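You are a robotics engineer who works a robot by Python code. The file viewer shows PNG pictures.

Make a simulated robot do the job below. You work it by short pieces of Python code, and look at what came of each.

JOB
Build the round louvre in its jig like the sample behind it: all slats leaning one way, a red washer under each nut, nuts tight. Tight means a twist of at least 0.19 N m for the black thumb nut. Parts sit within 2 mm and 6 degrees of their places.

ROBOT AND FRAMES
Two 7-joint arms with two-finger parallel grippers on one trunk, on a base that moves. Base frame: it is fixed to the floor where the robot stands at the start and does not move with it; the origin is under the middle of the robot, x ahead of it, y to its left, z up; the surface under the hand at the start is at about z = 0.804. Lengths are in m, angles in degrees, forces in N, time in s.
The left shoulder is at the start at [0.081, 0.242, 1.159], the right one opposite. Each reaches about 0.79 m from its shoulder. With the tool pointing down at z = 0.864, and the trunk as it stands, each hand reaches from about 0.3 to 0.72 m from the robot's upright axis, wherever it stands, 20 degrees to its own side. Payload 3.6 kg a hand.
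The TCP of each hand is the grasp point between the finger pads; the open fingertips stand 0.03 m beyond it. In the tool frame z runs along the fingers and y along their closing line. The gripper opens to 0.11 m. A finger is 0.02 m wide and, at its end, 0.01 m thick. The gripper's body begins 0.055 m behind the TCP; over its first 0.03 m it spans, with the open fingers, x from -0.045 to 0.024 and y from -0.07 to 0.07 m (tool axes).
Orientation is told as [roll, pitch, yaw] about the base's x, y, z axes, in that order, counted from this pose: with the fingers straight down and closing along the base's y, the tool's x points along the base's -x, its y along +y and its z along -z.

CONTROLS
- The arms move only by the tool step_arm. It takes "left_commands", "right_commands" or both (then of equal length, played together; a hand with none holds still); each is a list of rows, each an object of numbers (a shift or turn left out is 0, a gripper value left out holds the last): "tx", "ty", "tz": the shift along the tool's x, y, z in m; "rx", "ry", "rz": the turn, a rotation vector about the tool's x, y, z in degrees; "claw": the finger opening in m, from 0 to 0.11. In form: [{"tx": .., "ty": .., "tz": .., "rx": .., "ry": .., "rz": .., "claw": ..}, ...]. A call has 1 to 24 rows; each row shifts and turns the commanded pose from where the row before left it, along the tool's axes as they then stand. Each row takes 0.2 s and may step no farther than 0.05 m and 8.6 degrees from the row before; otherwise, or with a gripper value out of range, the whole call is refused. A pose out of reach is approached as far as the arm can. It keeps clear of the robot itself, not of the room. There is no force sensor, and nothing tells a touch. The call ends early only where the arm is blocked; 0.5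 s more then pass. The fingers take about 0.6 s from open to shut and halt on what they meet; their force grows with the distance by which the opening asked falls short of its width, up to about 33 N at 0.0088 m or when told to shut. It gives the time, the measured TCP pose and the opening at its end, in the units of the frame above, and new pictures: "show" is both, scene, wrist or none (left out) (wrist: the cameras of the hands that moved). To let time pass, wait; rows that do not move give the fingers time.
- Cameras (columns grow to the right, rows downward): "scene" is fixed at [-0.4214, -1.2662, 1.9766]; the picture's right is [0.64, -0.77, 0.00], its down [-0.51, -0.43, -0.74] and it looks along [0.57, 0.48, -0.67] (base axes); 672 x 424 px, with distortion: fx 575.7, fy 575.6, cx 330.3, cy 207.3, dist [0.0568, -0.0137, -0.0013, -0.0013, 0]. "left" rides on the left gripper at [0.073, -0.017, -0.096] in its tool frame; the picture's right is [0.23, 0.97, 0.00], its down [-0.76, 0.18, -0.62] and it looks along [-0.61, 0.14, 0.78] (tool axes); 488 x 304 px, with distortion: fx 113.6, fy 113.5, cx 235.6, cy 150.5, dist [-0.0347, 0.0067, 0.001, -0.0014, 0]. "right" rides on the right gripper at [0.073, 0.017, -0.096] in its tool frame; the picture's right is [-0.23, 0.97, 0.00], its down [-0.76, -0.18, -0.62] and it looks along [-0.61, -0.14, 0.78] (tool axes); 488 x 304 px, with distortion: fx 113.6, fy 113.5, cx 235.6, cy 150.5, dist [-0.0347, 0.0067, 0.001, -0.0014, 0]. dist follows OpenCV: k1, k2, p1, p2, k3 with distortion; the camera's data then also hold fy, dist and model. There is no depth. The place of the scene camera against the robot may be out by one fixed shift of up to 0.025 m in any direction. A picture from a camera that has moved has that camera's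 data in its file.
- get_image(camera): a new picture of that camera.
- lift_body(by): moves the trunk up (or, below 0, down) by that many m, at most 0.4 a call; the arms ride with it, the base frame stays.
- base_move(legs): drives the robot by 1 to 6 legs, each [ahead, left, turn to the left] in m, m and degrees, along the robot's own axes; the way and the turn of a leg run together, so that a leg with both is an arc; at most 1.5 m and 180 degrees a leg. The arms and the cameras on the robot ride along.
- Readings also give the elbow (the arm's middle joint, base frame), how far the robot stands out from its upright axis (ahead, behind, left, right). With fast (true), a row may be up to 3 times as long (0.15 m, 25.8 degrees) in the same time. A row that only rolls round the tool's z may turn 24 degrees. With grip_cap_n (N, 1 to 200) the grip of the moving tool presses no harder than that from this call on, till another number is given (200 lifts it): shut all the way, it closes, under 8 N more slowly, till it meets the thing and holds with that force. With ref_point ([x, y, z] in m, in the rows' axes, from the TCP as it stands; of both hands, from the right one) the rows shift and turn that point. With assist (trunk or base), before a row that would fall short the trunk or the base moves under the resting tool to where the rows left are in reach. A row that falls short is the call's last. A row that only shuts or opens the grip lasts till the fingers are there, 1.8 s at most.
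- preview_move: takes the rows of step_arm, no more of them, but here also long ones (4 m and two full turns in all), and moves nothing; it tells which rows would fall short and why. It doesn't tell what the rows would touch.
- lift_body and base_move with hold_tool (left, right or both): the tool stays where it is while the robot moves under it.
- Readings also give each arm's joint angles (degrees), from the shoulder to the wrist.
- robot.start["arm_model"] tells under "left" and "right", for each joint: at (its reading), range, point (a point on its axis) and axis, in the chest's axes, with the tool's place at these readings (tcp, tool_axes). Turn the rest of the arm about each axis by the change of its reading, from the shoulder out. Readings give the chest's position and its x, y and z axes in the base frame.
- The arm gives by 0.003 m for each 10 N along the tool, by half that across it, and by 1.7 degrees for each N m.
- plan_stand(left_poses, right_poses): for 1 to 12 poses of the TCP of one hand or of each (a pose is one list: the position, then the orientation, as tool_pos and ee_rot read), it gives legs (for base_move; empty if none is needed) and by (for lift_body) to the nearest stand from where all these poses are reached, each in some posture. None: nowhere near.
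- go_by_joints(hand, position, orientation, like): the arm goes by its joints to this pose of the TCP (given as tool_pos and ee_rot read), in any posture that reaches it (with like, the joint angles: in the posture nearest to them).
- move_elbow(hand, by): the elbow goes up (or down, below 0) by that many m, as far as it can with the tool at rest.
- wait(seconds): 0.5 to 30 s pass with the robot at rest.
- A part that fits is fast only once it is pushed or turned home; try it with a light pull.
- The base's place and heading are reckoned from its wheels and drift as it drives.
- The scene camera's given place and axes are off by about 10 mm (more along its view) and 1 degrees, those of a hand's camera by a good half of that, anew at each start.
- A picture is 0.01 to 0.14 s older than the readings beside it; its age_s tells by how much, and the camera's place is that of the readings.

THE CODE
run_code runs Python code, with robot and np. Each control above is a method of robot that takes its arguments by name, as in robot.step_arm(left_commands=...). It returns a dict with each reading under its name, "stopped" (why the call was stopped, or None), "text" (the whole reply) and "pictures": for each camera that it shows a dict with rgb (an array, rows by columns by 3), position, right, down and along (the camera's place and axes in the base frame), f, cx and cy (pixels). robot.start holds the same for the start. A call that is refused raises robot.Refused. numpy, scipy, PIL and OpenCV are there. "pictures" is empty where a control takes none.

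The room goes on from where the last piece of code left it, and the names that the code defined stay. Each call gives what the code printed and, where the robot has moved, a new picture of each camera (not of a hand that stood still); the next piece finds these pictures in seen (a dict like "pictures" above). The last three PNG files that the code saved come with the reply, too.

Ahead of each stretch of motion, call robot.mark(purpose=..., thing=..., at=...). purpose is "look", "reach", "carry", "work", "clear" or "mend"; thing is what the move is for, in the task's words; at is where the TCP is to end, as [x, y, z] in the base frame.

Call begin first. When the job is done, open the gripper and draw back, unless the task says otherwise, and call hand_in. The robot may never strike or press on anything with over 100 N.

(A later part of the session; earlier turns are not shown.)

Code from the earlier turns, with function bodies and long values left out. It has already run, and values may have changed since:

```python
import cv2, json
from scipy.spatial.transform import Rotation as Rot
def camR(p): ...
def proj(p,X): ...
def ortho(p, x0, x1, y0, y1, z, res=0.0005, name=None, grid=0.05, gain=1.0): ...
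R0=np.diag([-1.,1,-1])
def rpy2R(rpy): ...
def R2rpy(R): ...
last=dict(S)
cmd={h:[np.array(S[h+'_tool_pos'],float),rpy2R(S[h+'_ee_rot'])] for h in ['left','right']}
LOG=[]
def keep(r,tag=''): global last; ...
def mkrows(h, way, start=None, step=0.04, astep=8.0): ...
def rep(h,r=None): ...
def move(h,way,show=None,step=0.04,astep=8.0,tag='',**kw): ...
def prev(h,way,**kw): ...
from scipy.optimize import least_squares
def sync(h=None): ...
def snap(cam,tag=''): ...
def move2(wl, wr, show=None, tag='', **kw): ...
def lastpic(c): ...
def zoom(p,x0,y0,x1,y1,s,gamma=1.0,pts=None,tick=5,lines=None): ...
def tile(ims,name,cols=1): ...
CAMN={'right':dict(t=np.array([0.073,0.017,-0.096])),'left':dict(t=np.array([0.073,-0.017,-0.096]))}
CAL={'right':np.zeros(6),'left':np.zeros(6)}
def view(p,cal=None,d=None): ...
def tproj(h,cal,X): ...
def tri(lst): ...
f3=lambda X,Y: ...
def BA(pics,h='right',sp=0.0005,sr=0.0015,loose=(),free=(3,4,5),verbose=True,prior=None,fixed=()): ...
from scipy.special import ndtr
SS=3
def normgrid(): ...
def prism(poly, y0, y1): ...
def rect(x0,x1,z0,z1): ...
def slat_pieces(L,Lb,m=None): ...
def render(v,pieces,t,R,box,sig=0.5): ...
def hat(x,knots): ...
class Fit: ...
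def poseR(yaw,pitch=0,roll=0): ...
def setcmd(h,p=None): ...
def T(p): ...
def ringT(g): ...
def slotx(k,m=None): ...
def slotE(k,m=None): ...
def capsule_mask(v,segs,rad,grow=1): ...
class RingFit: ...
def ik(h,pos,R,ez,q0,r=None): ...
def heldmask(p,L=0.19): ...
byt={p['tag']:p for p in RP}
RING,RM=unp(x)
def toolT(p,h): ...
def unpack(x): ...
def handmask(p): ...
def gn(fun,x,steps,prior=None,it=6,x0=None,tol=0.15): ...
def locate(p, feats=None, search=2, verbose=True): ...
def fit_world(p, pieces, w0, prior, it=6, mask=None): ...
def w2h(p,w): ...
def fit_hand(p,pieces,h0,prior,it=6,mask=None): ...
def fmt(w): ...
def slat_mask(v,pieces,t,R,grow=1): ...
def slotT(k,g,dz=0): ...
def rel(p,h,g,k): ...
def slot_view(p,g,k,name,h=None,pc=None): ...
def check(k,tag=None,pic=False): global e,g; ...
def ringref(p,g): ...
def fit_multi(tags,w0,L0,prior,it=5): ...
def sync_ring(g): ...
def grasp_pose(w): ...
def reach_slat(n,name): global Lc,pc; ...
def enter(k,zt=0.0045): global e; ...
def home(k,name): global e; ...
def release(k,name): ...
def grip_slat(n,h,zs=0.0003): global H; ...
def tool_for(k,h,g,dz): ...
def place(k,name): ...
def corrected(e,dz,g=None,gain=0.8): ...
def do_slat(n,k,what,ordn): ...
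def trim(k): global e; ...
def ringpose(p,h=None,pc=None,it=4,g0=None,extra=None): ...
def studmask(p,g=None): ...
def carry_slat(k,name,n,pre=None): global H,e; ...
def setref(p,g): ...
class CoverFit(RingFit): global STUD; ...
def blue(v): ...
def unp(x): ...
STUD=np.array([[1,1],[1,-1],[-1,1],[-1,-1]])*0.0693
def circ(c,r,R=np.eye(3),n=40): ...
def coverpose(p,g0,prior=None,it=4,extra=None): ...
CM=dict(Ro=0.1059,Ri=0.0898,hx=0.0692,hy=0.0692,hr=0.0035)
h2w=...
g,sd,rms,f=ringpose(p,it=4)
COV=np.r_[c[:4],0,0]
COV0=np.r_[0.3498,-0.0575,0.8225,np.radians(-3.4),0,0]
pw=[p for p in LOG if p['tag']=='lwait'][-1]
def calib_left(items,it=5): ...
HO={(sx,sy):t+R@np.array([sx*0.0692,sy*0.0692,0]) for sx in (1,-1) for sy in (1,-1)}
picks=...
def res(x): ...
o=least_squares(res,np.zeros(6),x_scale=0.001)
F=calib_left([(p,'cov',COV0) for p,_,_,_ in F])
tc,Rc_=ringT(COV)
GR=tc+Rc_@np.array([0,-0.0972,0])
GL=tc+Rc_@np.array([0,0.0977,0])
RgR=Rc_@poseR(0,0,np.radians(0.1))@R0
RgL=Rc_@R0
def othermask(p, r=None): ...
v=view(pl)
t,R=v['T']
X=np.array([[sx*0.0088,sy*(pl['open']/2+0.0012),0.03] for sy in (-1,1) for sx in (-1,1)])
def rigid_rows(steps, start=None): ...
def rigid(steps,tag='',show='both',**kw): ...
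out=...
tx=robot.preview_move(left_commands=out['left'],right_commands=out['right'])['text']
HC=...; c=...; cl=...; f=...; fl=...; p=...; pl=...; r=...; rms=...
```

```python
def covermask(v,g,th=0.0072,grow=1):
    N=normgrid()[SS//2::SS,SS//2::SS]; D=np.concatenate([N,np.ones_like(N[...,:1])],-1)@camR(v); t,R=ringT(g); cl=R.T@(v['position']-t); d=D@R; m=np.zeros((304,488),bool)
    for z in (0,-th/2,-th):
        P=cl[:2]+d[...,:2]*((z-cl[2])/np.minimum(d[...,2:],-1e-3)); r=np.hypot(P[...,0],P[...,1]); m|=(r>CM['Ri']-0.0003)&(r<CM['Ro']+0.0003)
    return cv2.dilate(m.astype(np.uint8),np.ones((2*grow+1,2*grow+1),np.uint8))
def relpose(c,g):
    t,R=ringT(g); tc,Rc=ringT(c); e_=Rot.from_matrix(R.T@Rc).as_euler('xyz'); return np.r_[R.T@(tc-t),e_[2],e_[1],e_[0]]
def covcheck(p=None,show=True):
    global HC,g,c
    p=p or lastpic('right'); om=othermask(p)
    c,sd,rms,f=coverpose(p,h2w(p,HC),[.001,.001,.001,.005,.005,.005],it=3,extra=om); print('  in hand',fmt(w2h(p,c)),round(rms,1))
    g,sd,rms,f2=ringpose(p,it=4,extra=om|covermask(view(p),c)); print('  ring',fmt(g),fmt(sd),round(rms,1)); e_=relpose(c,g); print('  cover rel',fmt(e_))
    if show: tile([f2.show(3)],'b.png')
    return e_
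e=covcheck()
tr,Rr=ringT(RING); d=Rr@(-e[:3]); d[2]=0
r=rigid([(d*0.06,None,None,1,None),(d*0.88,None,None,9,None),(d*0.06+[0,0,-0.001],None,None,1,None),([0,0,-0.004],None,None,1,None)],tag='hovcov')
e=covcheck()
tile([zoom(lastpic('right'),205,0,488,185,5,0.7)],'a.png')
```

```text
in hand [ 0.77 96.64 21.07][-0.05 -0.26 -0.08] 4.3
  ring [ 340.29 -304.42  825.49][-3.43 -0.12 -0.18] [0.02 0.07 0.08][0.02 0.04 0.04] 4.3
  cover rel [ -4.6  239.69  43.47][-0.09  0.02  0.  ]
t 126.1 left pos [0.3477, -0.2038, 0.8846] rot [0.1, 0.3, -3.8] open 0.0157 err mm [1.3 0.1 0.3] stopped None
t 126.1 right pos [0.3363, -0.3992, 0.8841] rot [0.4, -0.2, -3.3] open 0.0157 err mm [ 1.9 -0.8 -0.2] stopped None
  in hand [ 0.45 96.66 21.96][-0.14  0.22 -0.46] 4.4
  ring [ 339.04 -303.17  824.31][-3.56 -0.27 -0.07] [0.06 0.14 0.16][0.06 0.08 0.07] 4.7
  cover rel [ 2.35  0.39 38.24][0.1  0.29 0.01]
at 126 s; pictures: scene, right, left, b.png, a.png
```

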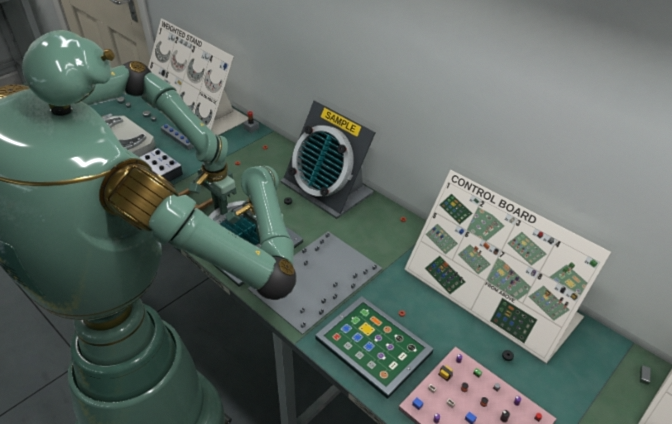

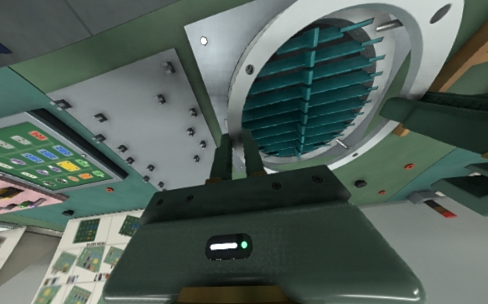

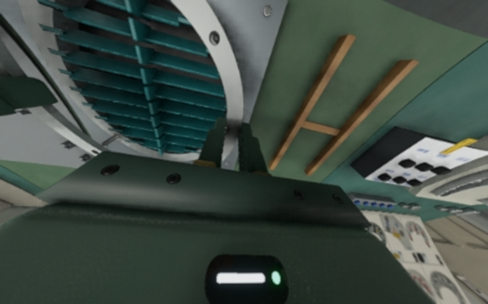

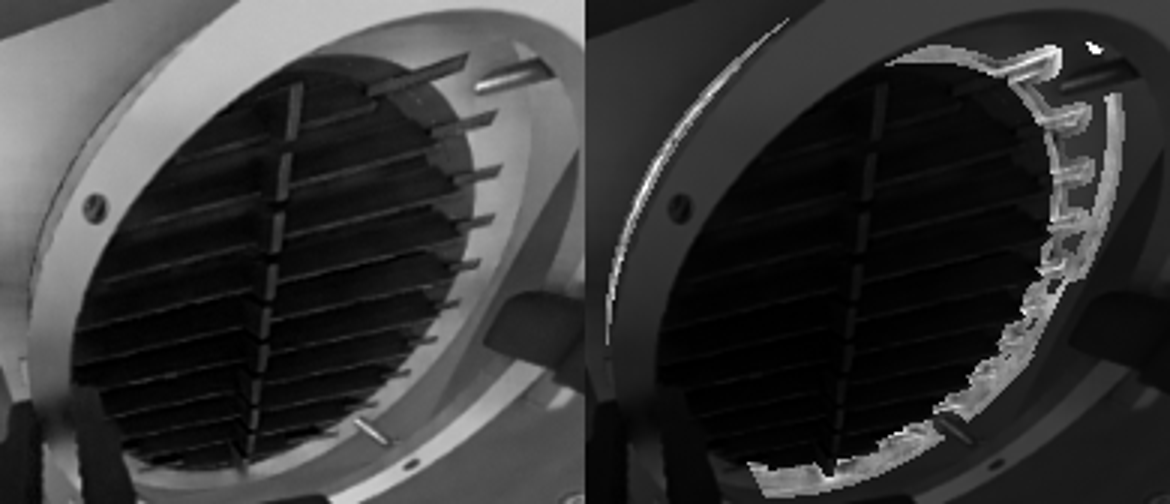

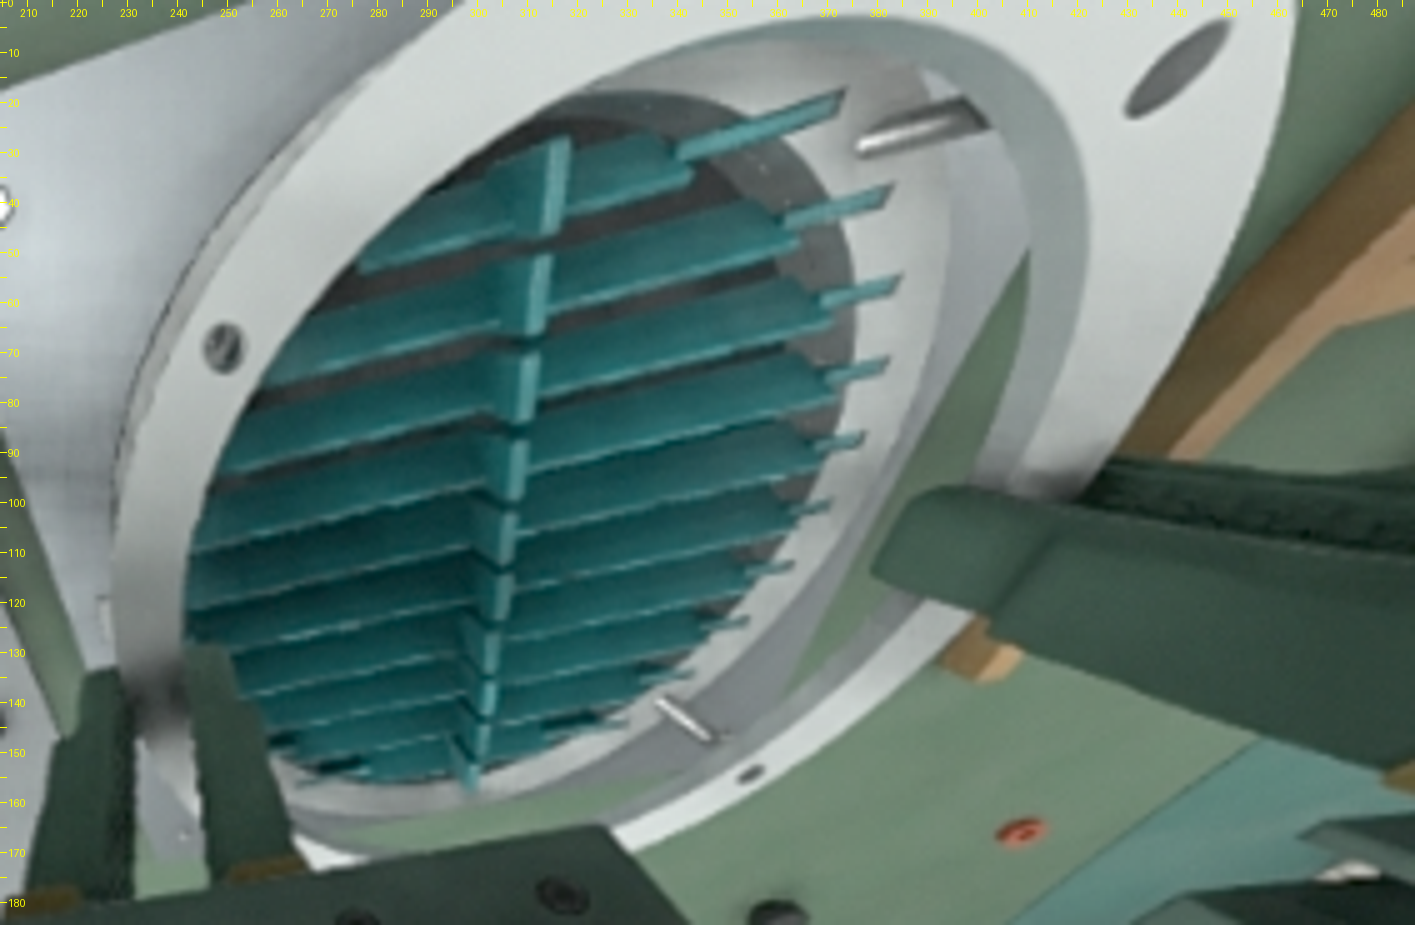

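```python
def holeviews(name='a.png'):
    ims=[]; p=lastpic('right'); pl=lastpic('left'); v=view(p); tg,Rg=ringT(g); tc,Rc=ringT(c)
    q=STUD[3]; L=[proj(v,circ(tg+Rg@np.r_[q,0.0243],0.002)),proj(v,circ(tc+Rc@np.r_[q,-0.007],0.0035))]; u=L[1].mean(0); x0,y0=int(u[0])-10,int(u[1])-10
    ims+=[zoom(p,x0,y0,x0+21,y0+21,22,0.8,tick=0),zoom(p,x0,y0,x0+21,y0+21,22,0.8,tick=0,lines=L),zoom(pl,204,27,225,48,22,0.8,tick=0)]
    tile(ims,name,3)
def covfix(e,dz,gain=0.85):
    tr,Rr=ringT(RING); d=Rr@np.array([-e[0]*gain,-e[1]*gain,0]); d[2]=dz
    dR=poseR(-e[3]*0.7) if abs(e[3])>0.002 else None
    return (d,dR,0.5*(cmd['left'][0]+cmd['right'][0]),max(1,int(np.ceil(abs(dz)/0.004))),None)
HC=w2h(lastpic('right'),c)
r=rigid([covfix(e,0.0335-e[2],0.9)],tag='hovcov2'); e=covcheck(show=False); holeviews()
```

```text
t 126.9 left pos [0.345, -0.2044, 0.8789] rot [0.0, 0.3, -3.7] open 0.0157 err mm [ 0.7 -0.3 -0.7] stopped None
t 126.9 right pos [0.3335, -0.3994, 0.8792] rot [0.3, -0.1, -3.3] open 0.0157 err mm [ 1.2 -0.8 -0.4] stopped None
  in hand [ 0.53 96.8  22.03][-0.22  0.07 -0.45] 4.6
  ring [ 338.84 -304.06  825.64][-3.45  0.05  0.04] [0.05 0.15 0.16][0.06 0.09 0.08] 4.7
  cover rel [-0.06  1.   32.39][-0.05 -0.14 -0.22]
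at 127 s; pictures: scene, right, left, a.png
```

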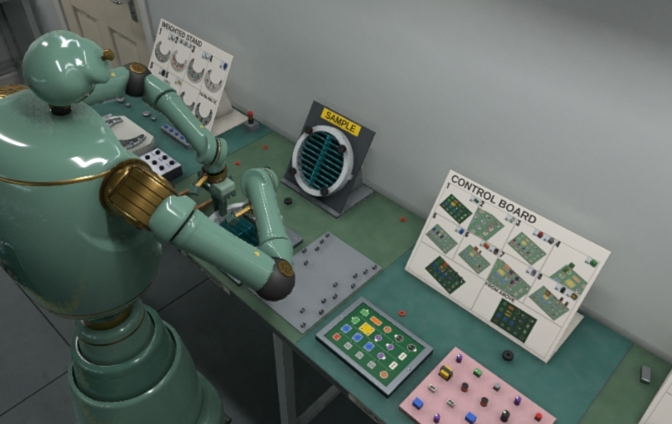

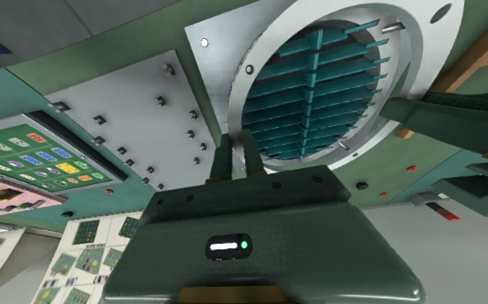

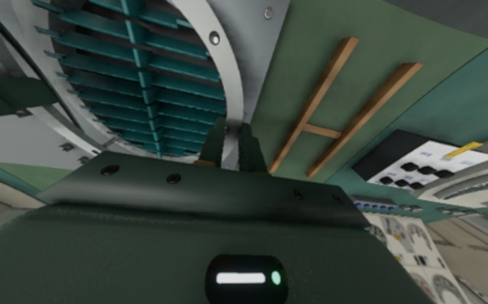

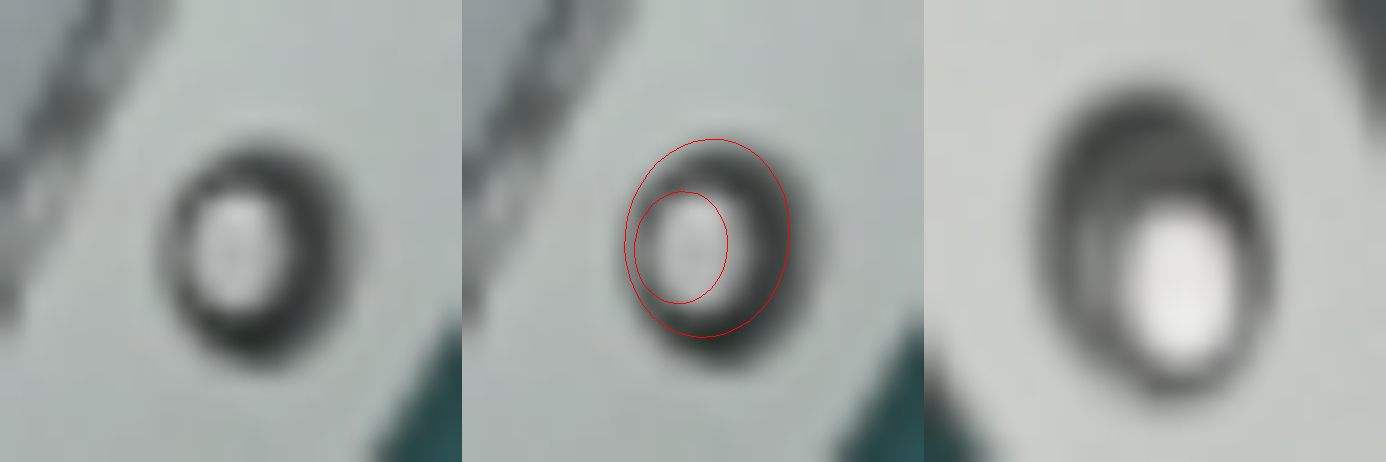

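```python
r=rigid([([0,-0.0002,-0.007],None,None,3,None)],tag='entcov'); e=covcheck(show=False); holeviews()
```

```text
t 127.9 left pos [0.3473, -0.2054, 0.8722] rot [0.1, 0.3, -3.7] open 0.0157 err mm [ 3.  -1.1 -0.4] stopped None
t 127.9 right pos [0.3325, -0.4001, 0.8716] rot [0.4, -0.1, -3.2] open 0.0157 err mm [ 0.2 -1.3 -1. ] stopped None
  in hand [ 0.58 96.81 21.89][-0.33  0.08 -0.49] 4.7
  ring [ 338.71 -304.8   825.36][-3.21  0.46  0.05] [0.06 0.2  0.21][0.07 0.1  0.1 ] 4.9
  cover rel [-0.56  0.92 25.2 ][-0.31 -0.49 -0.13]
at 128 s; pictures: scene, right, left, a.png
```

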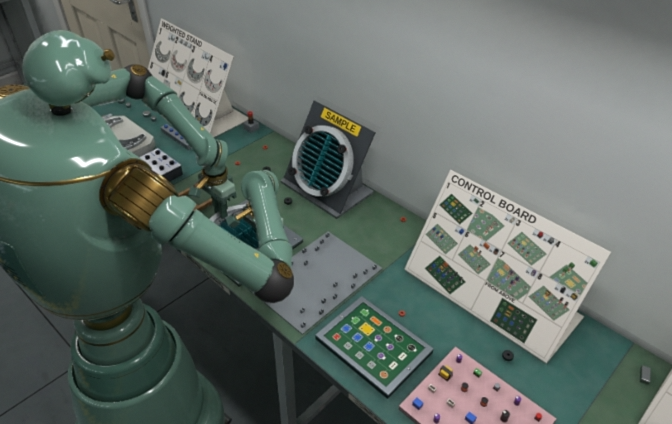

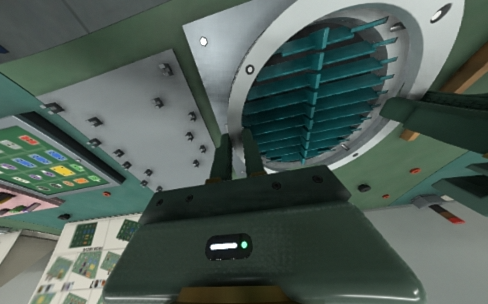

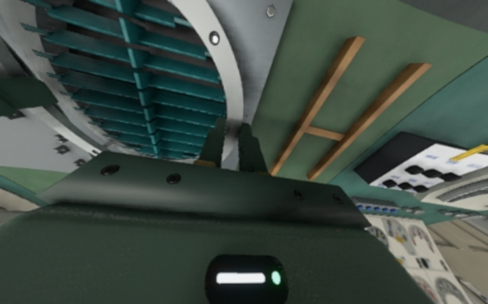

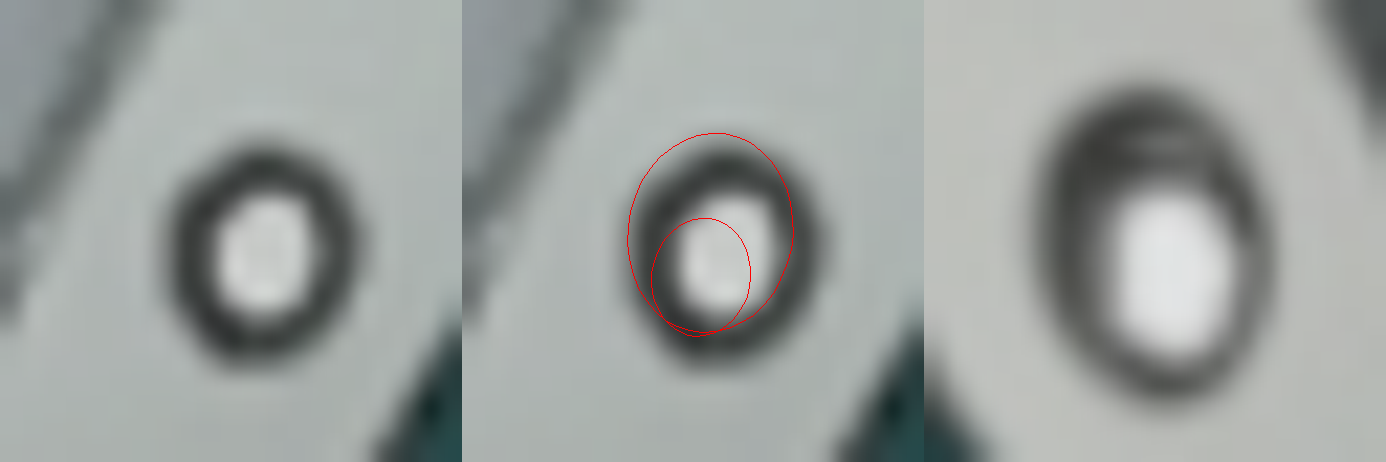

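```python
robot.mark(purpose='carry',thing='cover ring down the studs',at=[0.333,-0.400,0.860])
r=rigid([([0,0,-0.0115],None,None,4,None)],tag='lowcov')
p=lastpic('right'); c,sd,rms,f=coverpose(p,h2w(p,HC),[.001,.001,.002,.005,.01,.01],it=4,extra=othermask(p)); print(fmt(c),'in hand',fmt(w2h(p,c)),rms)
if c[2]<0.8415:
    robot.mark(purpose='clear',thing='cover ring',at=[0.333,-0.400,0.90])
    r=rigid([([0,0,0],None,None,1,0.025)],tag='relcov')
    p=lastpic('right'); g0=RING.copy(); g0[2]+=0.007
    c,sd,rms,f=coverpose(p,g0,[.002,.002,.004,.005,.02,.02],it=6,extra=othermask(p)); print(fmt(c),rms)
    tile([f.show(3)],'b.png'); tile([zoom(p,205,0,488,185,5,0.7)],'a.png')
```

```text
t 129.2 left pos [0.346, -0.204, 0.8605] rot [0.0, 0.2, -3.7] open 0.0157 err mm [ 1.7  0.3 -0.6] stopped None
t 129.2 right pos [0.3317, -0.3989, 0.8615] rot [0.2, -0.1, -3.2] open 0.0157 err mm [-0.6 -0.1  0.4] stopped None
[ 337.47 -302.6   839.33][-3.32 -0.07 -0.1 ] in hand [ 0.7  96.95 22.05][-0.07  0.04 -0.32] 5.034810265137077
t 129.7 left pos [0.3463, -0.2042, 0.8602] rot [0.0, 0.3, -3.7] open 0.0247 err mm [ 2.   0.1 -0.9] stopped None
t 129.7 right pos [0.3321, -0.3993, 0.8606] rot [0.1, -0.1, -3.2] open 0.0248 err mm [-0.2 -0.5 -0.5] stopped None
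[ 338.17 -302.73  832.82][-3.3  -0.19 -0.12] 4.834278924752365
at 130 s; pictures: scene, right, left, b.png, a.png
```

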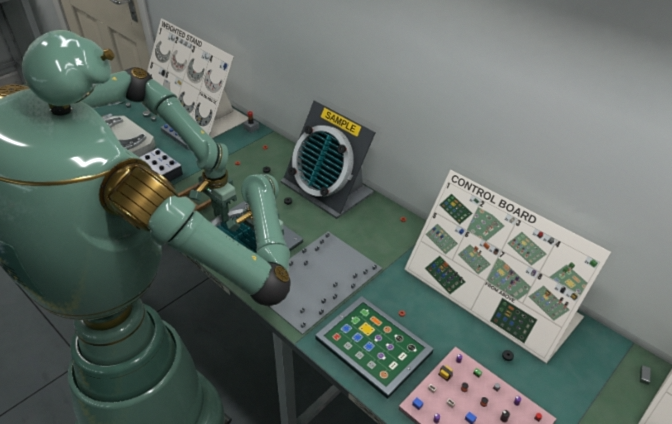

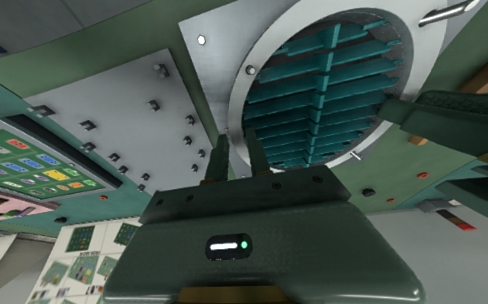

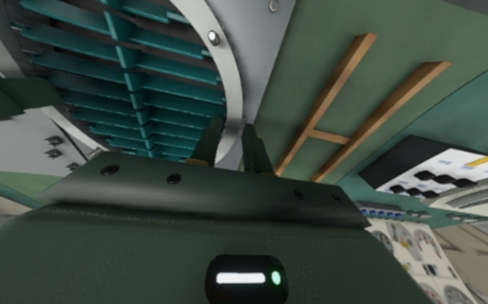

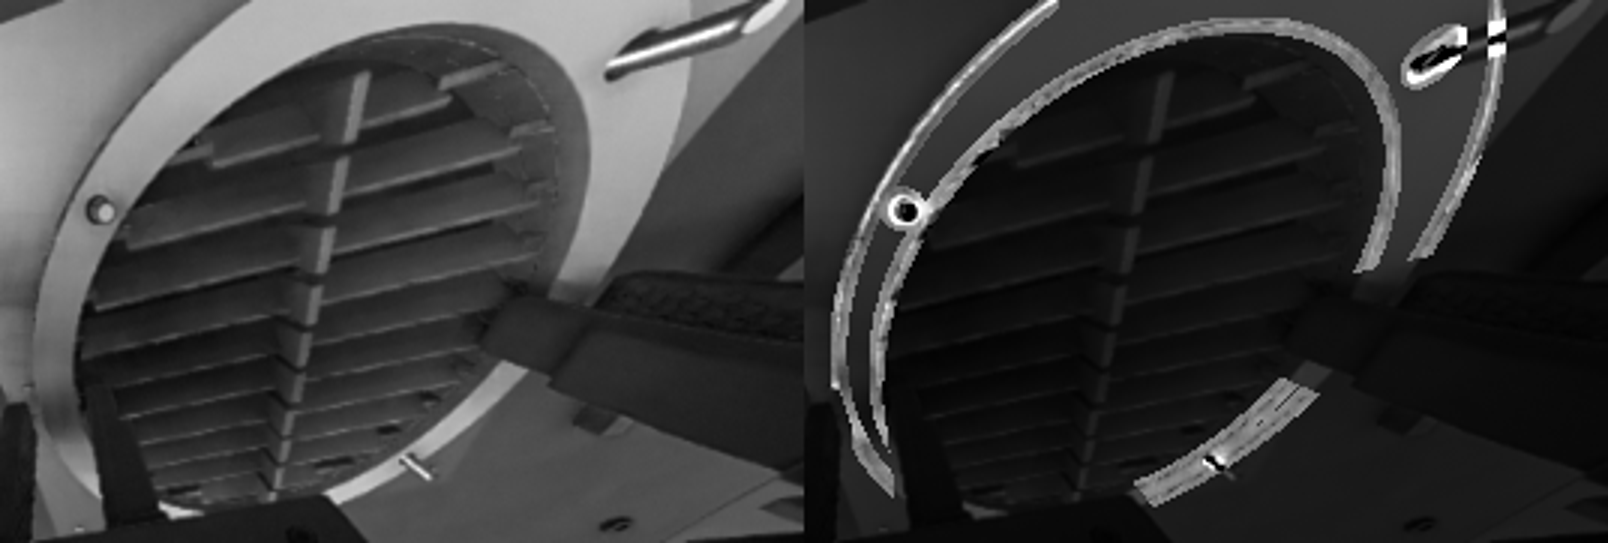

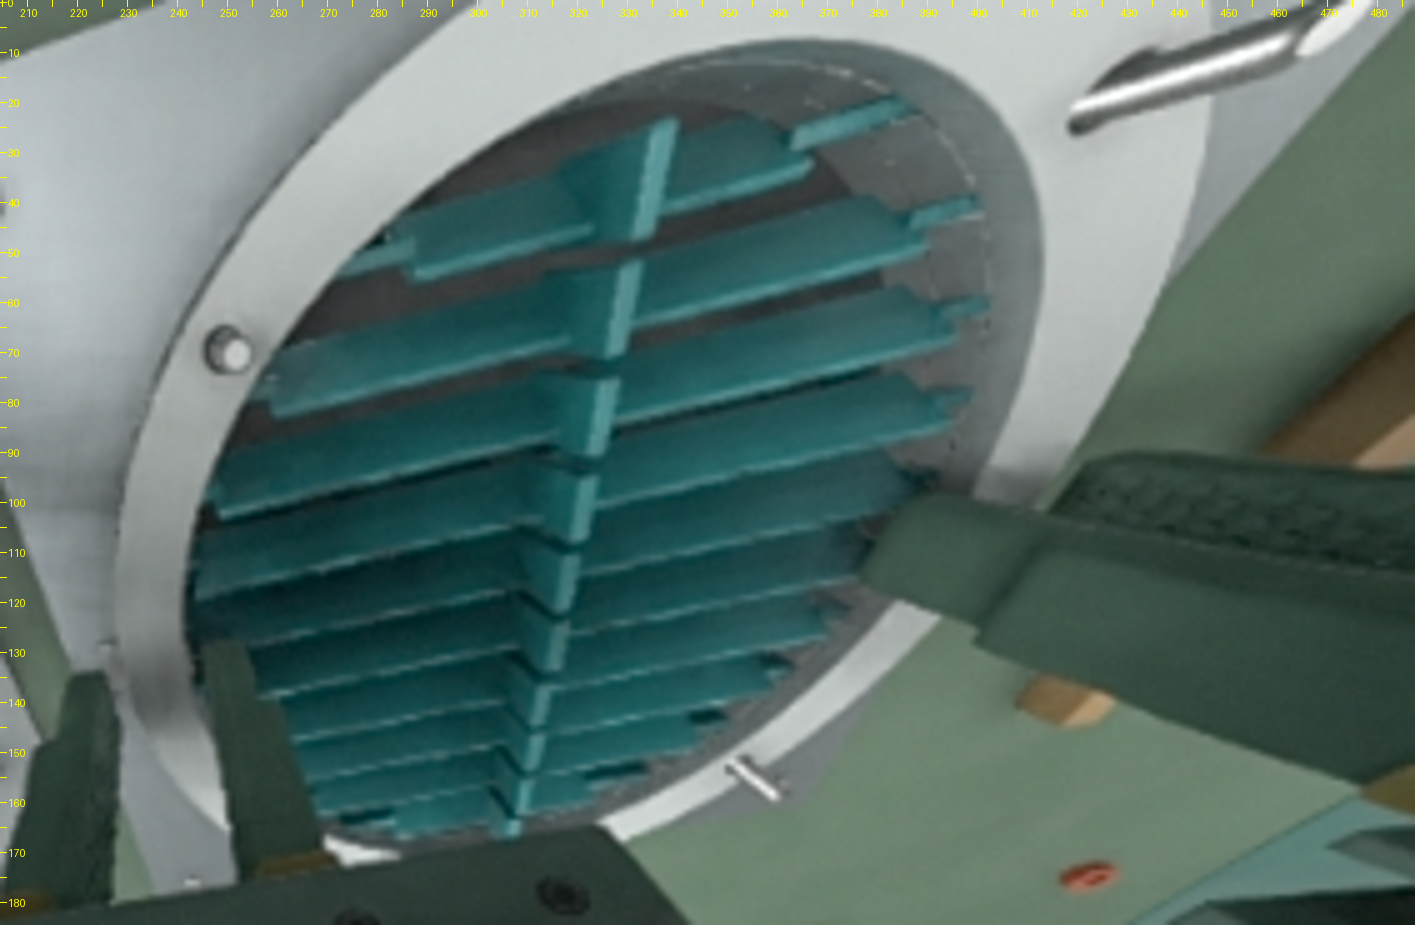

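```python
class TubeFit:
    # upright tube; c = centre of its top face
    def __init__(s,v,c,Ro,ri,h,mask=None,grow=3,Rm=None):
        s.v=v; s.Rm=np.eye(3) if Rm is None else Rm; uv=proj(v,np.concatenate([circ(c,Ro,s.Rm),circ(c-s.Rm[:,2]*h,Ro,s.Rm)]))
        s.box=x0,y0,x1,y1=(max(0,int(uv[:,0].min())-grow-3),max(0,int(uv[:,1].min())-grow-3),min(488,int(uv[:,0].max())+grow+4),min(304,int(uv[:,1].max())+grow+4))
        N=normgrid()[y0*SS:y1*SS,x0*SS:x1*SS]; d=(np.concatenate([N,np.ones_like(N[...,:1])],-1)@camR(v))@s.Rm; s.d=d[...,:2]/d[...,2:]
        s.sig=0.5 if v['cam']=='right' else 0.9
        P=s.d*((c-v['position'])@s.Rm[:,2]); s.s=0.2*SS*0.5*(np.hypot(*np.gradient(P[...,0]))+np.hypot(*np.gradient(P[...,1]))).mean()
        L=s.layers(c,Ro,ri,h); m=cv2.dilate(((L[0]+L[1]+L[2])>0.4).astype(np.uint8),cv2.getStructuringElement(cv2.MORPH_ELLIPSE,(2*grow+1,2*grow+1)))>0
        if mask is not None: m&=~(mask[y0:y1,x0:x1]>0)
        s.m=m; s.I=v['rgb'][y0:y1,x0:x1][m].astype(float); pv,pu=np.nonzero(m); s.u=(pu-pu.mean())/max(pu.std(),1); s.vv=(pv-pv.mean())/max(pv.std(),1); s.w=np.ones(len(pu))
    def layers(s,c,Ro,ri,h):
        cl=(s.v['position']-c)@s.Rm; A=cl[:2]+s.d*(-cl[2]); B=cl[:2]+s.d*(-h-cl[2]); D=B-A
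        t=np.clip(-(A*D).sum(-1)/((D*D).sum(-1)+1e-12),0,1); ds=np.linalg.norm(A+t[...,None]*D,axis=-1); ra=np.linalg.norm(A,axis=-1); rb=np.linalg.norm(B,axis=-1)
        sil=ndtr((Ro-ds)/s.s); top=ndtr((Ro-ra)/s.s); hole=ndtr((ri-ra)/s.s); sh=(1-sil)*np.exp(-np.maximum(rb-Ro,0)/0.004); x0,y0,x1,y1=s.box
        f=lambda q:cv2.resize(cv2.GaussianBlur(q.astype(np.float32),(0,0),s.sig*SS),(x1-x0,y1-y0),interpolation=cv2.INTER_AREA)
        return f(top-hole),f(hole),f(sil-top),f(sh)
    def res(s,c,Ro,ri,h,upd=False):
        t,ho,si,sh=[q[s.m] for q in s.layers(c,Ro,ri,h)]; bg=1-t-ho-si
        A=np.stack([t,ho,si,bg,si*s.u,sh,bg*s.u,bg*s.vv,t*s.u,t*s.vv],1); w=s.w[:,None]; pr=np.zeros((10,3)); pr[:4]=s.I.mean(0); lam=np.r_[[0.01]*4,0.3,0.05,0.1,0.1,2,2]
        co=pr+np.linalg.solve((A*w).T@(A*w)+np.diag(lam),(A*w).T@((s.I-A@pr)*w)); s.pred=A@co; r=s.pred-s.I
        if upd: s.w=1/np.sqrt(1+(r**2).mean(1)/7**2)
        return (r*s.w[:,None]).ravel()
    show=Fit.show
def fit_tube(pics,c,dims,prior,it=6,masks=None):
    x=np.r_[c,dims]; x0=x.copy()
    for k in range(2):
        F=[TubeFit(view(p),x[:3],*x[3:],mask=handmask(p) if masks is None else masks[i]) for i,p in enumerate(pics)]
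        x,sd,rms=gn(lambda x,u:np.concatenate([f.res(x[:3],*x[3:],u) for f in F]),x,[1.5e-4]*6,prior,it=it,x0=x0)
    return x,sd,rms,F
x,sd,rms,F1=fit_tube([byt[k] for k in ('at6','at8','at7','over6','high6b','at5','carry6')],[0.4228,-0.7982,0.8065],[0.008,0.0033,0.004],[.003]*6); print('washer',np.round(x*1000,2),np.round(sd*1000,2),rms); W3=x
x,sd,rms,F2=fit_tube([byt[k] for k in ('at6','at8','at7','over6','high6b','at9','carry6','over10')],[0.5466,-0.2814,0.814],[0.013,0.0028,0.012],[.003]*6); print('nut',np.round(x*1000,2),np.round(sd*1000,2),rms); N1=x
tile([f.show(10) for f in F1[:4]+[F2[1],F2[5],F2[6],F2[7]]],'a.png',4)
tile([zoom(byt['at10'],430,60,488,115,12,0.5),zoom(byt['at10'],380,155,440,205,12,0.5)],'b.png',2)
```

```text
washer [ 422.25 -798.15  805.34    8.27    3.29    4.14] [0.08 0.21 0.12 0.04 0.08 0.07] 3.1341569974810706
nut [ 540.11 -286.58  816.42   12.24    3.04   11.71] [0.05 0.08 0.05 0.02 0.07 0.04] 3.396218452572686
at 130 s; pictures: b.png
```

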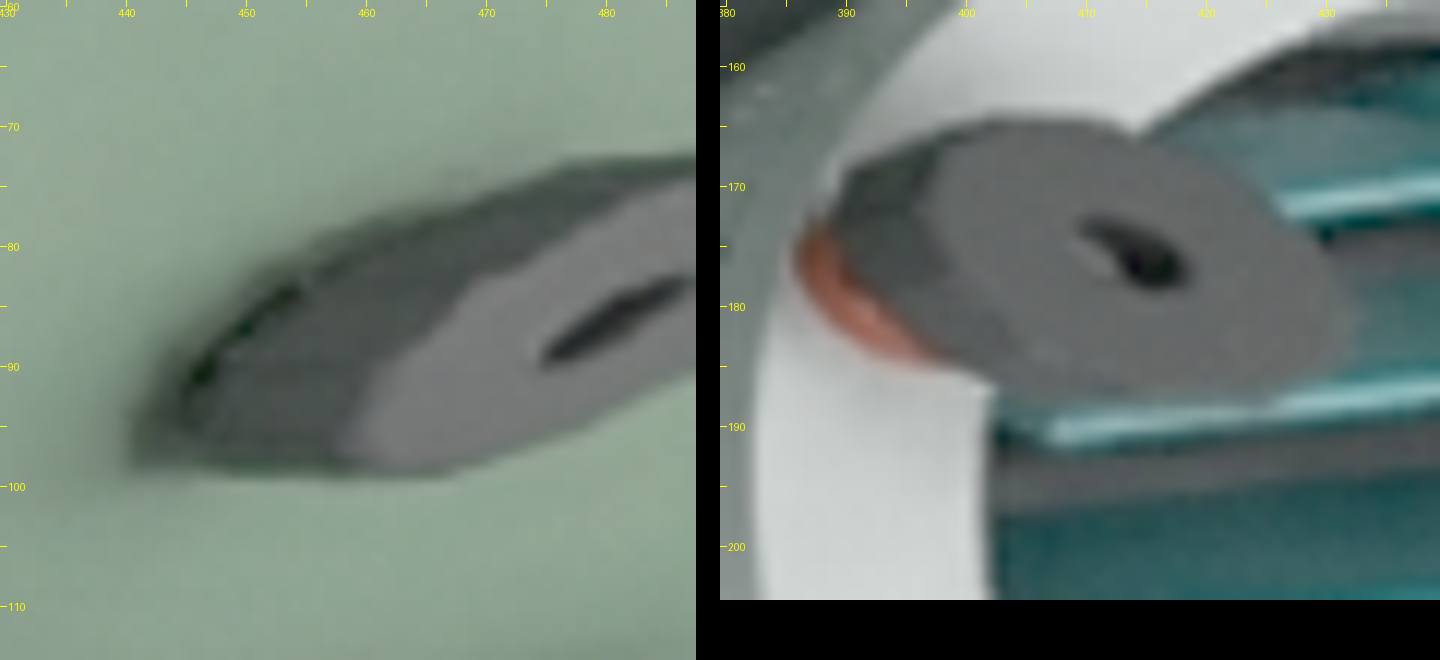

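```python
def cov(s,g,m):
    P=s.plane(g); r=np.hypot(P[...,0],P[...,1]); d=np.hypot(np.abs(P[...,0])-m['hx'],np.abs(P[...,1])-m['hy'])
    slot=ndtr((m['hr']-d)/(0.5*(s.sx+s.sy)))
    ins=ndtr((m['Ri']-r)/s.sr); out=ndtr((r-m['Ro'])/s.sr); an=np.clip(1-ins-out,0,1); x0,y0,x1,y1=s.box; sg=0.5 if s.v['cam']=='right' else 0.85
    f=lambda c:cv2.resize(cv2.GaussianBlur(c.astype(np.float32),(0,0),sg*SS),(x1-x0,y1-y0),interpolation=cv2.INTER_AREA)
    return f(an*(1-slot)),f(ins),f(an*slot),f(out)
CoverFit.cov=cov
def pair(tag): return [[q for q in LOG if q['tag']==tag and q['cam']==h][-1] for h in ('left','right')]
def fakeR(a,b): return {a['cam']+'_tool_pos':a['tp'],a['cam']+'_ee_rot':R2rpy(a['tR']),a['cam']+'_opening':a['open'],b['cam']+'_tool_pos':b['tp'],b['cam']+'_ee_rot':R2rpy(b['tR']),b['cam']+'_opening':b['open']}
D=[]
for tag in ('overcov2','gripcov2','liftcov2','hovcov','hovcov2','entcov','lowcov'):
    a,b=pair(tag); fr=fakeR(a,b); g0=COV if tag=='overcov2' else h2w(b,HC)
    cr,_,rms,_=coverpose(b,g0,it=4,extra=othermask(b,fr)); cl,_,rms2,_=coverpose(a,cr,[.003]*3+[.01,.01,.01],it=5,extra=othermask(a,fr))
    # camera pose that would make the left agree with the right
    tl,Rl=ringT(cl); tr,Rr=ringT(cr); M=Rr@Rl.T; v=view(a); pos=tr+M@(v['position']-tl); Rc=camR(v)@M.T; t,R=v['T']; n=CAMN['left']
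    cal=np.r_[R.T@(pos-t)-n['t'],Rot.from_matrix((n['R'].T@Rc@R).T).as_rotvec()]; D.append(cal); print(tag,fmt(cal),round(rms,1),round(rms2,1))
print(fmt(np.mean(D,0)),fmt(CAL['left']))
```

```text
overcov2 [-13.71   4.47   4.03][-0.37  0.32 -0.43] 4.3 3.9
gripcov2 [-12.5    4.68   3.69][-0.29  0.63 -0.28] 4.4 4.4
liftcov2 [-13.03   3.38   3.14][-0.44  0.28 -0.22] 4.2 4.2
hovcov [-13.47   3.79   4.69][-0.67  0.25 -0.05] 4.5 4.7
hovcov2 [-14.21   4.61   2.79][-0.72  0.29  0.18] 4.6 4.8
entcov [-13.11   5.28   3.49][-0.69  0.25  0.25] 4.6 4.7
lowcov [-11.13   3.76   3.09][-0.67  0.33 -0.65] 5.0 4.9
[-13.02   4.28   3.56][-0.55  0.34 -0.17] [-13.18   5.15   3.11][-0.52  0.28  0.01]
at 130 s; pictures: none, as the robot has not moved
```

```python
CAL['left']=np.r_[-0.0131,0.0044,0.0035,np.radians([-0.55,0.31,-0.08])]
pL,pR=cmd['left'][0].copy(),cmd['right'][0].copy()
robot.mark(purpose='clear',thing='cover ring',at=[0.30,-0.50,0.99])
r=move2([(pL+[0,0,0.015],None,None,0.015),(pL+[0,0,0.045],None),([0.40,0.08,0.97],[0,0,5],0.03,0.045)],
        [(pR+[0,0,0.015],None,None,0.015),(pR+[0,0,0.045],None),([0.33,-0.46,1.0],[0,0,0],0.03,0.017)],show='both',tag='clearcov')
p=lastpic('right'); byt['clearcov']=p
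robot.mark(purpose='reach',thing='red washers at the far left',at=[0.49,-0.15,0.93])
r=keep(robot.base_move(legs=[[0.028,0.0,-27]])); 
r=keep(robot.lift_body(by=-0.035)); print(r['text']); sync()
pl=snap('left','standB'); ps=snap('scene','standB')
ortho(view(pl),0.2,0.8,-0.45,0.15,0.805,0.0006,'a.png',0.05,1.3)
```

```text
t 132.0 left pos [0.4023, 0.0805, 0.9673] rot [-0.3, 0.0, 5.0] open 0.0296 err mm [ 2.3  0.5 -2.7] stopped None
t 132.0 right pos [0.3295, -0.4609, 0.9997] rot [0.0, -0.2, -0.1] open 0.0296 err mm [-0.5 -0.9 -0.3] stopped None
t: 134.9
left_tool_pos: [0.4968, -0.1624, 0.9331]
left_ee_rot: [0.0, 0.1, -22.7]
left_opening: 0.0296
left_joint angles: [97.2, 55.3, -102.3, 113.8, 112.3, -93.5, 92.1]
left_elbow: [0.4492, 0.1171, 1.1829]
right_tool_pos: [0.1812, -0.6072, 0.964]
right_ee_rot: [0.0, -0.1, -27.9]
right_opening: 0.0296
right_joint angles: [72.0, 68.6, -69.1, 131.0, 118.3, -114.2, 98.2]
right_elbow: [-0.0767, -0.737, 1.1429]
trunk travel left (down, up): [-0.309, 0.454]
robot x, y, heading: [-0.0092, -0.1848, -27.4]
stands out: [0.495, 0.291, 0.551, 0.591]
chest position: [0.0322, -0.2065, 1.1967]
chest axes: [[0.877, -0.4598, -0.1392], [0.4644, 0.8856, 0.0], [0.1233, -0.0647, 0.9903]]
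at 135 s; pictures: scene, right, left, a.png
```

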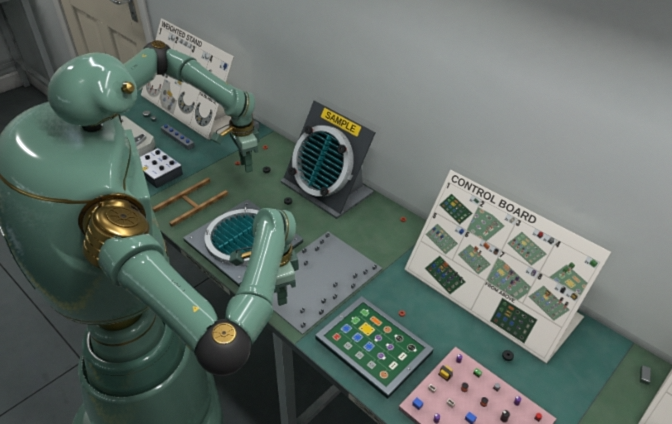

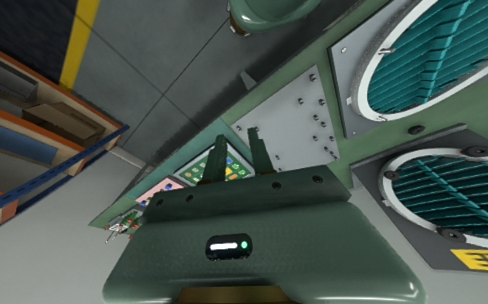

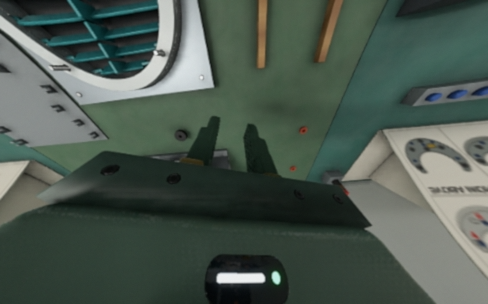

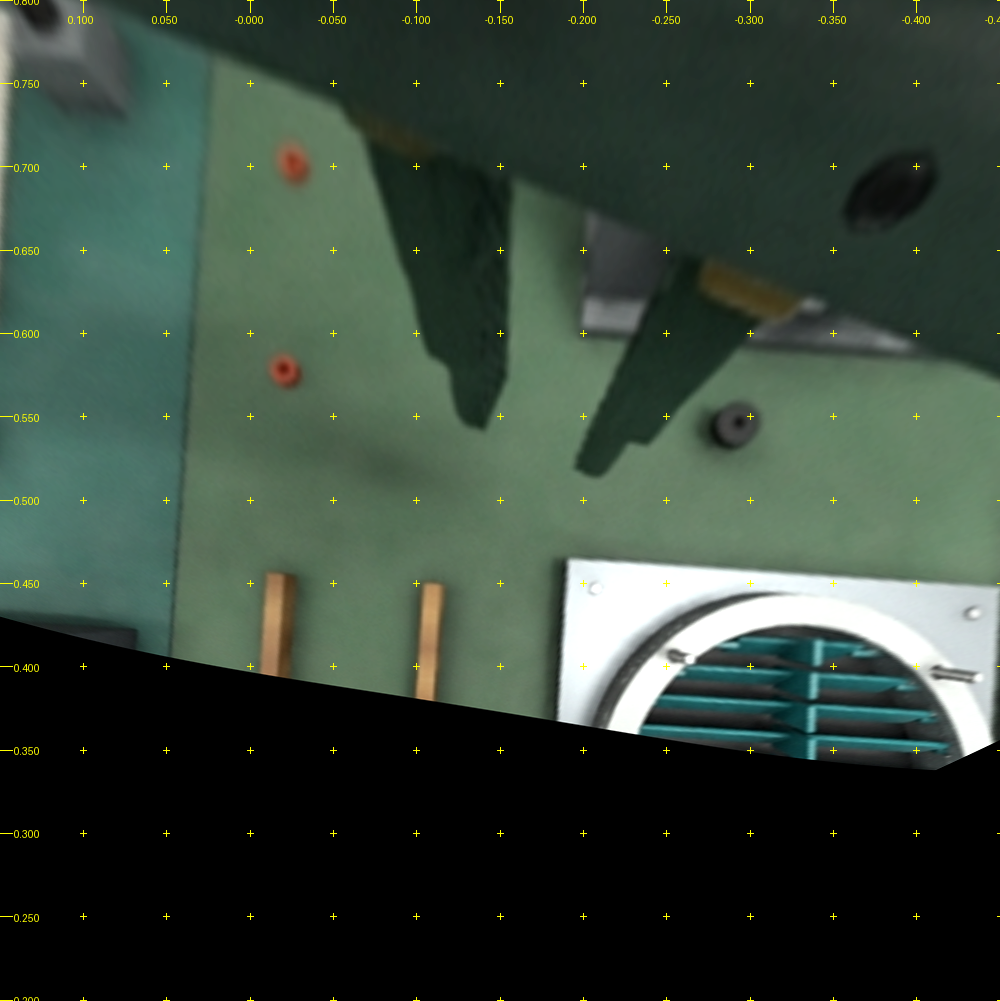

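```python
ZT=0.8018; WD=[0.00825,0.0033,0.004]; ND=[0.0123,0.003,0.0117]
def find(p,c,dims,zs=0.0004,xy=0.004,mask=None):
    x,sd,rms,F=fit_tube([p],c,dims,[xy,xy,zs,2e-5,2e-5,2e-5],masks=None if mask is None else [mask]); return x[:3],sd[:3],rms,F[0]
def inhand(p,X): t,R=view(p)['T']; return R.T@(X-t)
w1,sd,rms,f=find(pl,[0.578,-0.020,ZT+0.004],WD); w2,_,_,_=find(pl,[0.702,-0.025,ZT+0.004],WD); print(w1,w2)
YL=-20
prev('left',[(np.r_[w1[:2],0.86],[0,0,YL]),(np.r_[w1[:2],0.832],None),(np.r_[w1[:2],0.89],None),([0.413,-0.238,0.89],None),([0.413,-0.238,0.862],None),([0.413,-0.238,0.89],None),(np.r_[w2[:2],0.88],None),(np.r_[w2[:2],0.832],None),(np.r_[w2[:2],0.89],None),([0.274,-0.23,0.895],None),([0.274,-0.23,0.862],None)])
robot.mark(purpose='reach',thing='red washer',at=[float(w1[0]),float(w1[1]),0.832])
r=move('left',[(np.r_[w1[:2]+[-0.01,-0.015],0.885],[0,0,YL],0.03,0.04),(np.r_[w1[:2],0.847],None,None,0.02)],show='wrist',tag='overw1')
p=lastpic('left'); w1,sd,rms,f=find(p,w1,WD,zs=0.002); print(np.round(w1*1000,2),np.round(sd*1000,2),rms,'in hand',np.round(inhand(p,w1)*1000,2),T(p))
tile([zoom(p,195,90,275,150,12,0.6),f.show(12)],'a.png',2)
```

```text
[ 0.5785013  -0.02019007  0.80573723] [ 0.70324403 -0.02551368  0.80581563]
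left hand would fall short: row 12 (row 12: the arm would meet the robot's body; short by 0.004 m and 0.0 degrees; another posture of the arm reaches the last pose; with assist the robot looks for a place from which the rows are in reach)
t 136.7 left pos [0.5786, -0.0209, 0.8473] rot [0.2, 0.2, -20.3] open 0.0296 err mm [ 0.1 -0.7  0.3] stopped None
[579.54 -20.61 804.9 ] [0.74 0.15 1.63] 3.2701251632306714 in hand [-0.55  0.18 41.75] (array([ 0.579 , -0.0208,  0.8467]), array([  0.21,   0.13, -20.33]))
at 137 s; pictures: scene, left, a.png
```

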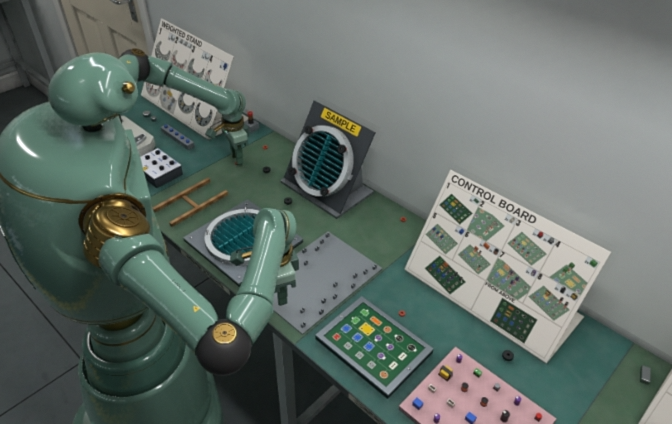

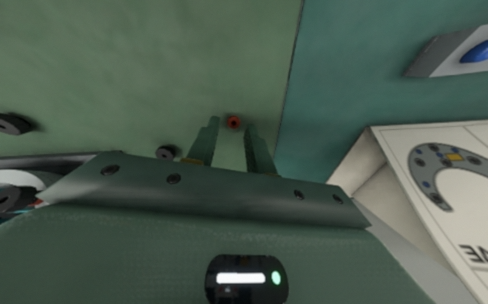

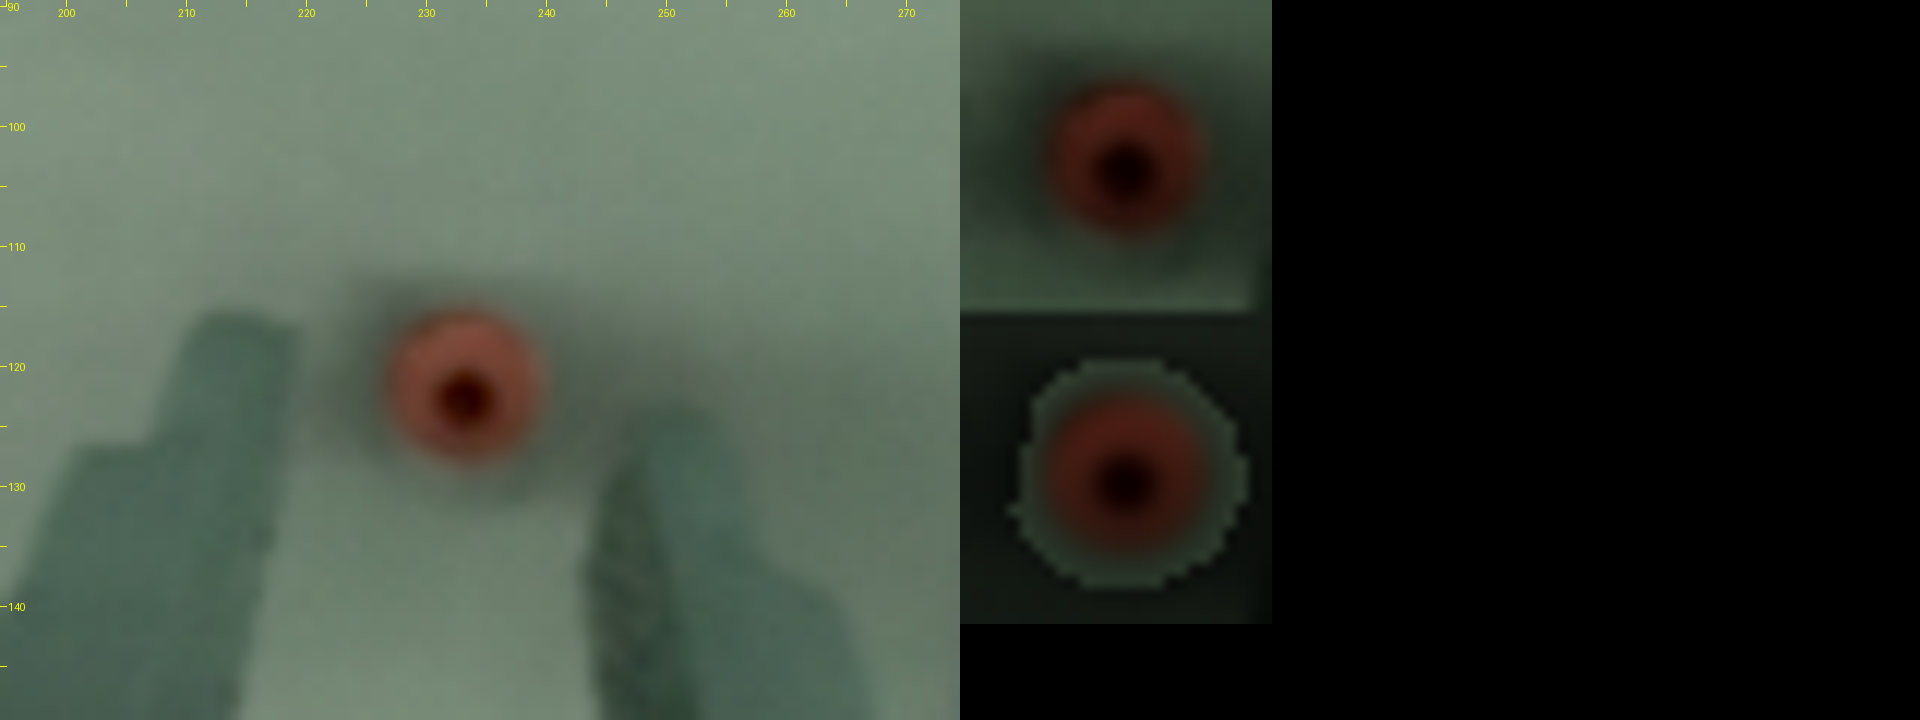

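```python
setcmd('left',p); w1,_,_,_=find(p,np.r_[w1[:2],ZT+0.004],WD)
r=move('left',[(np.r_[w1[:2],0.836],[0,0,YL],0.024,0.012),(np.r_[w1[:2],0.8315],None,None,0.003)],show='wrist',tag='atw1'); print(T(lastpic('left')))
r=move('left',[(None,None,0.0)],show='wrist',tag='gripw1',grip_cap_n=14); pg=lastpic('left'); print(T(pg))
robot.mark(purpose='carry',thing='red washer to the far-right stud',at=[0.404,-0.377,0.886])
if 0.012<r['left_opening']<0.018:
    r=move('left',[(np.r_[w1[:2],0.842],None,None,0.01),(np.r_[w1[:2]+[-0.01,-0.015],0.87],None)],show='wrist',tag='liftw1')
p=lastpic('left')
tile([zoom(pg,205,100,265,150,12,0.6),zoom(p,205,100,265,150,12,0.6)],'a.png',2)
```

```text
t 137.6 left pos [0.5789, -0.0193, 0.8322] rot [-0.1, -0.4, -19.8] open 0.0237 err mm [-0.3  1.3  0.7] stopped None
(array([ 0.5792, -0.0191,  0.8317]), array([ -0.09,  -0.32, -19.78]))
t 138.8 left pos [0.5788, -0.0196, 0.8326] rot [-0.1, -0.4, -19.8] open 0.0145 err mm [-0.4  1.   1.1] stopped None
(array([ 0.5791, -0.0194,  0.8321]), array([ -0.1 ,  -0.28, -19.79]))
t 139.9 left pos [0.5692, -0.0342, 0.8684] rot [-0.1, -0.4, -19.8] open 0.0145 err mm [ 0.   1.4 -1.6] stopped None
at 140 s; pictures: scene, left, a.png
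```

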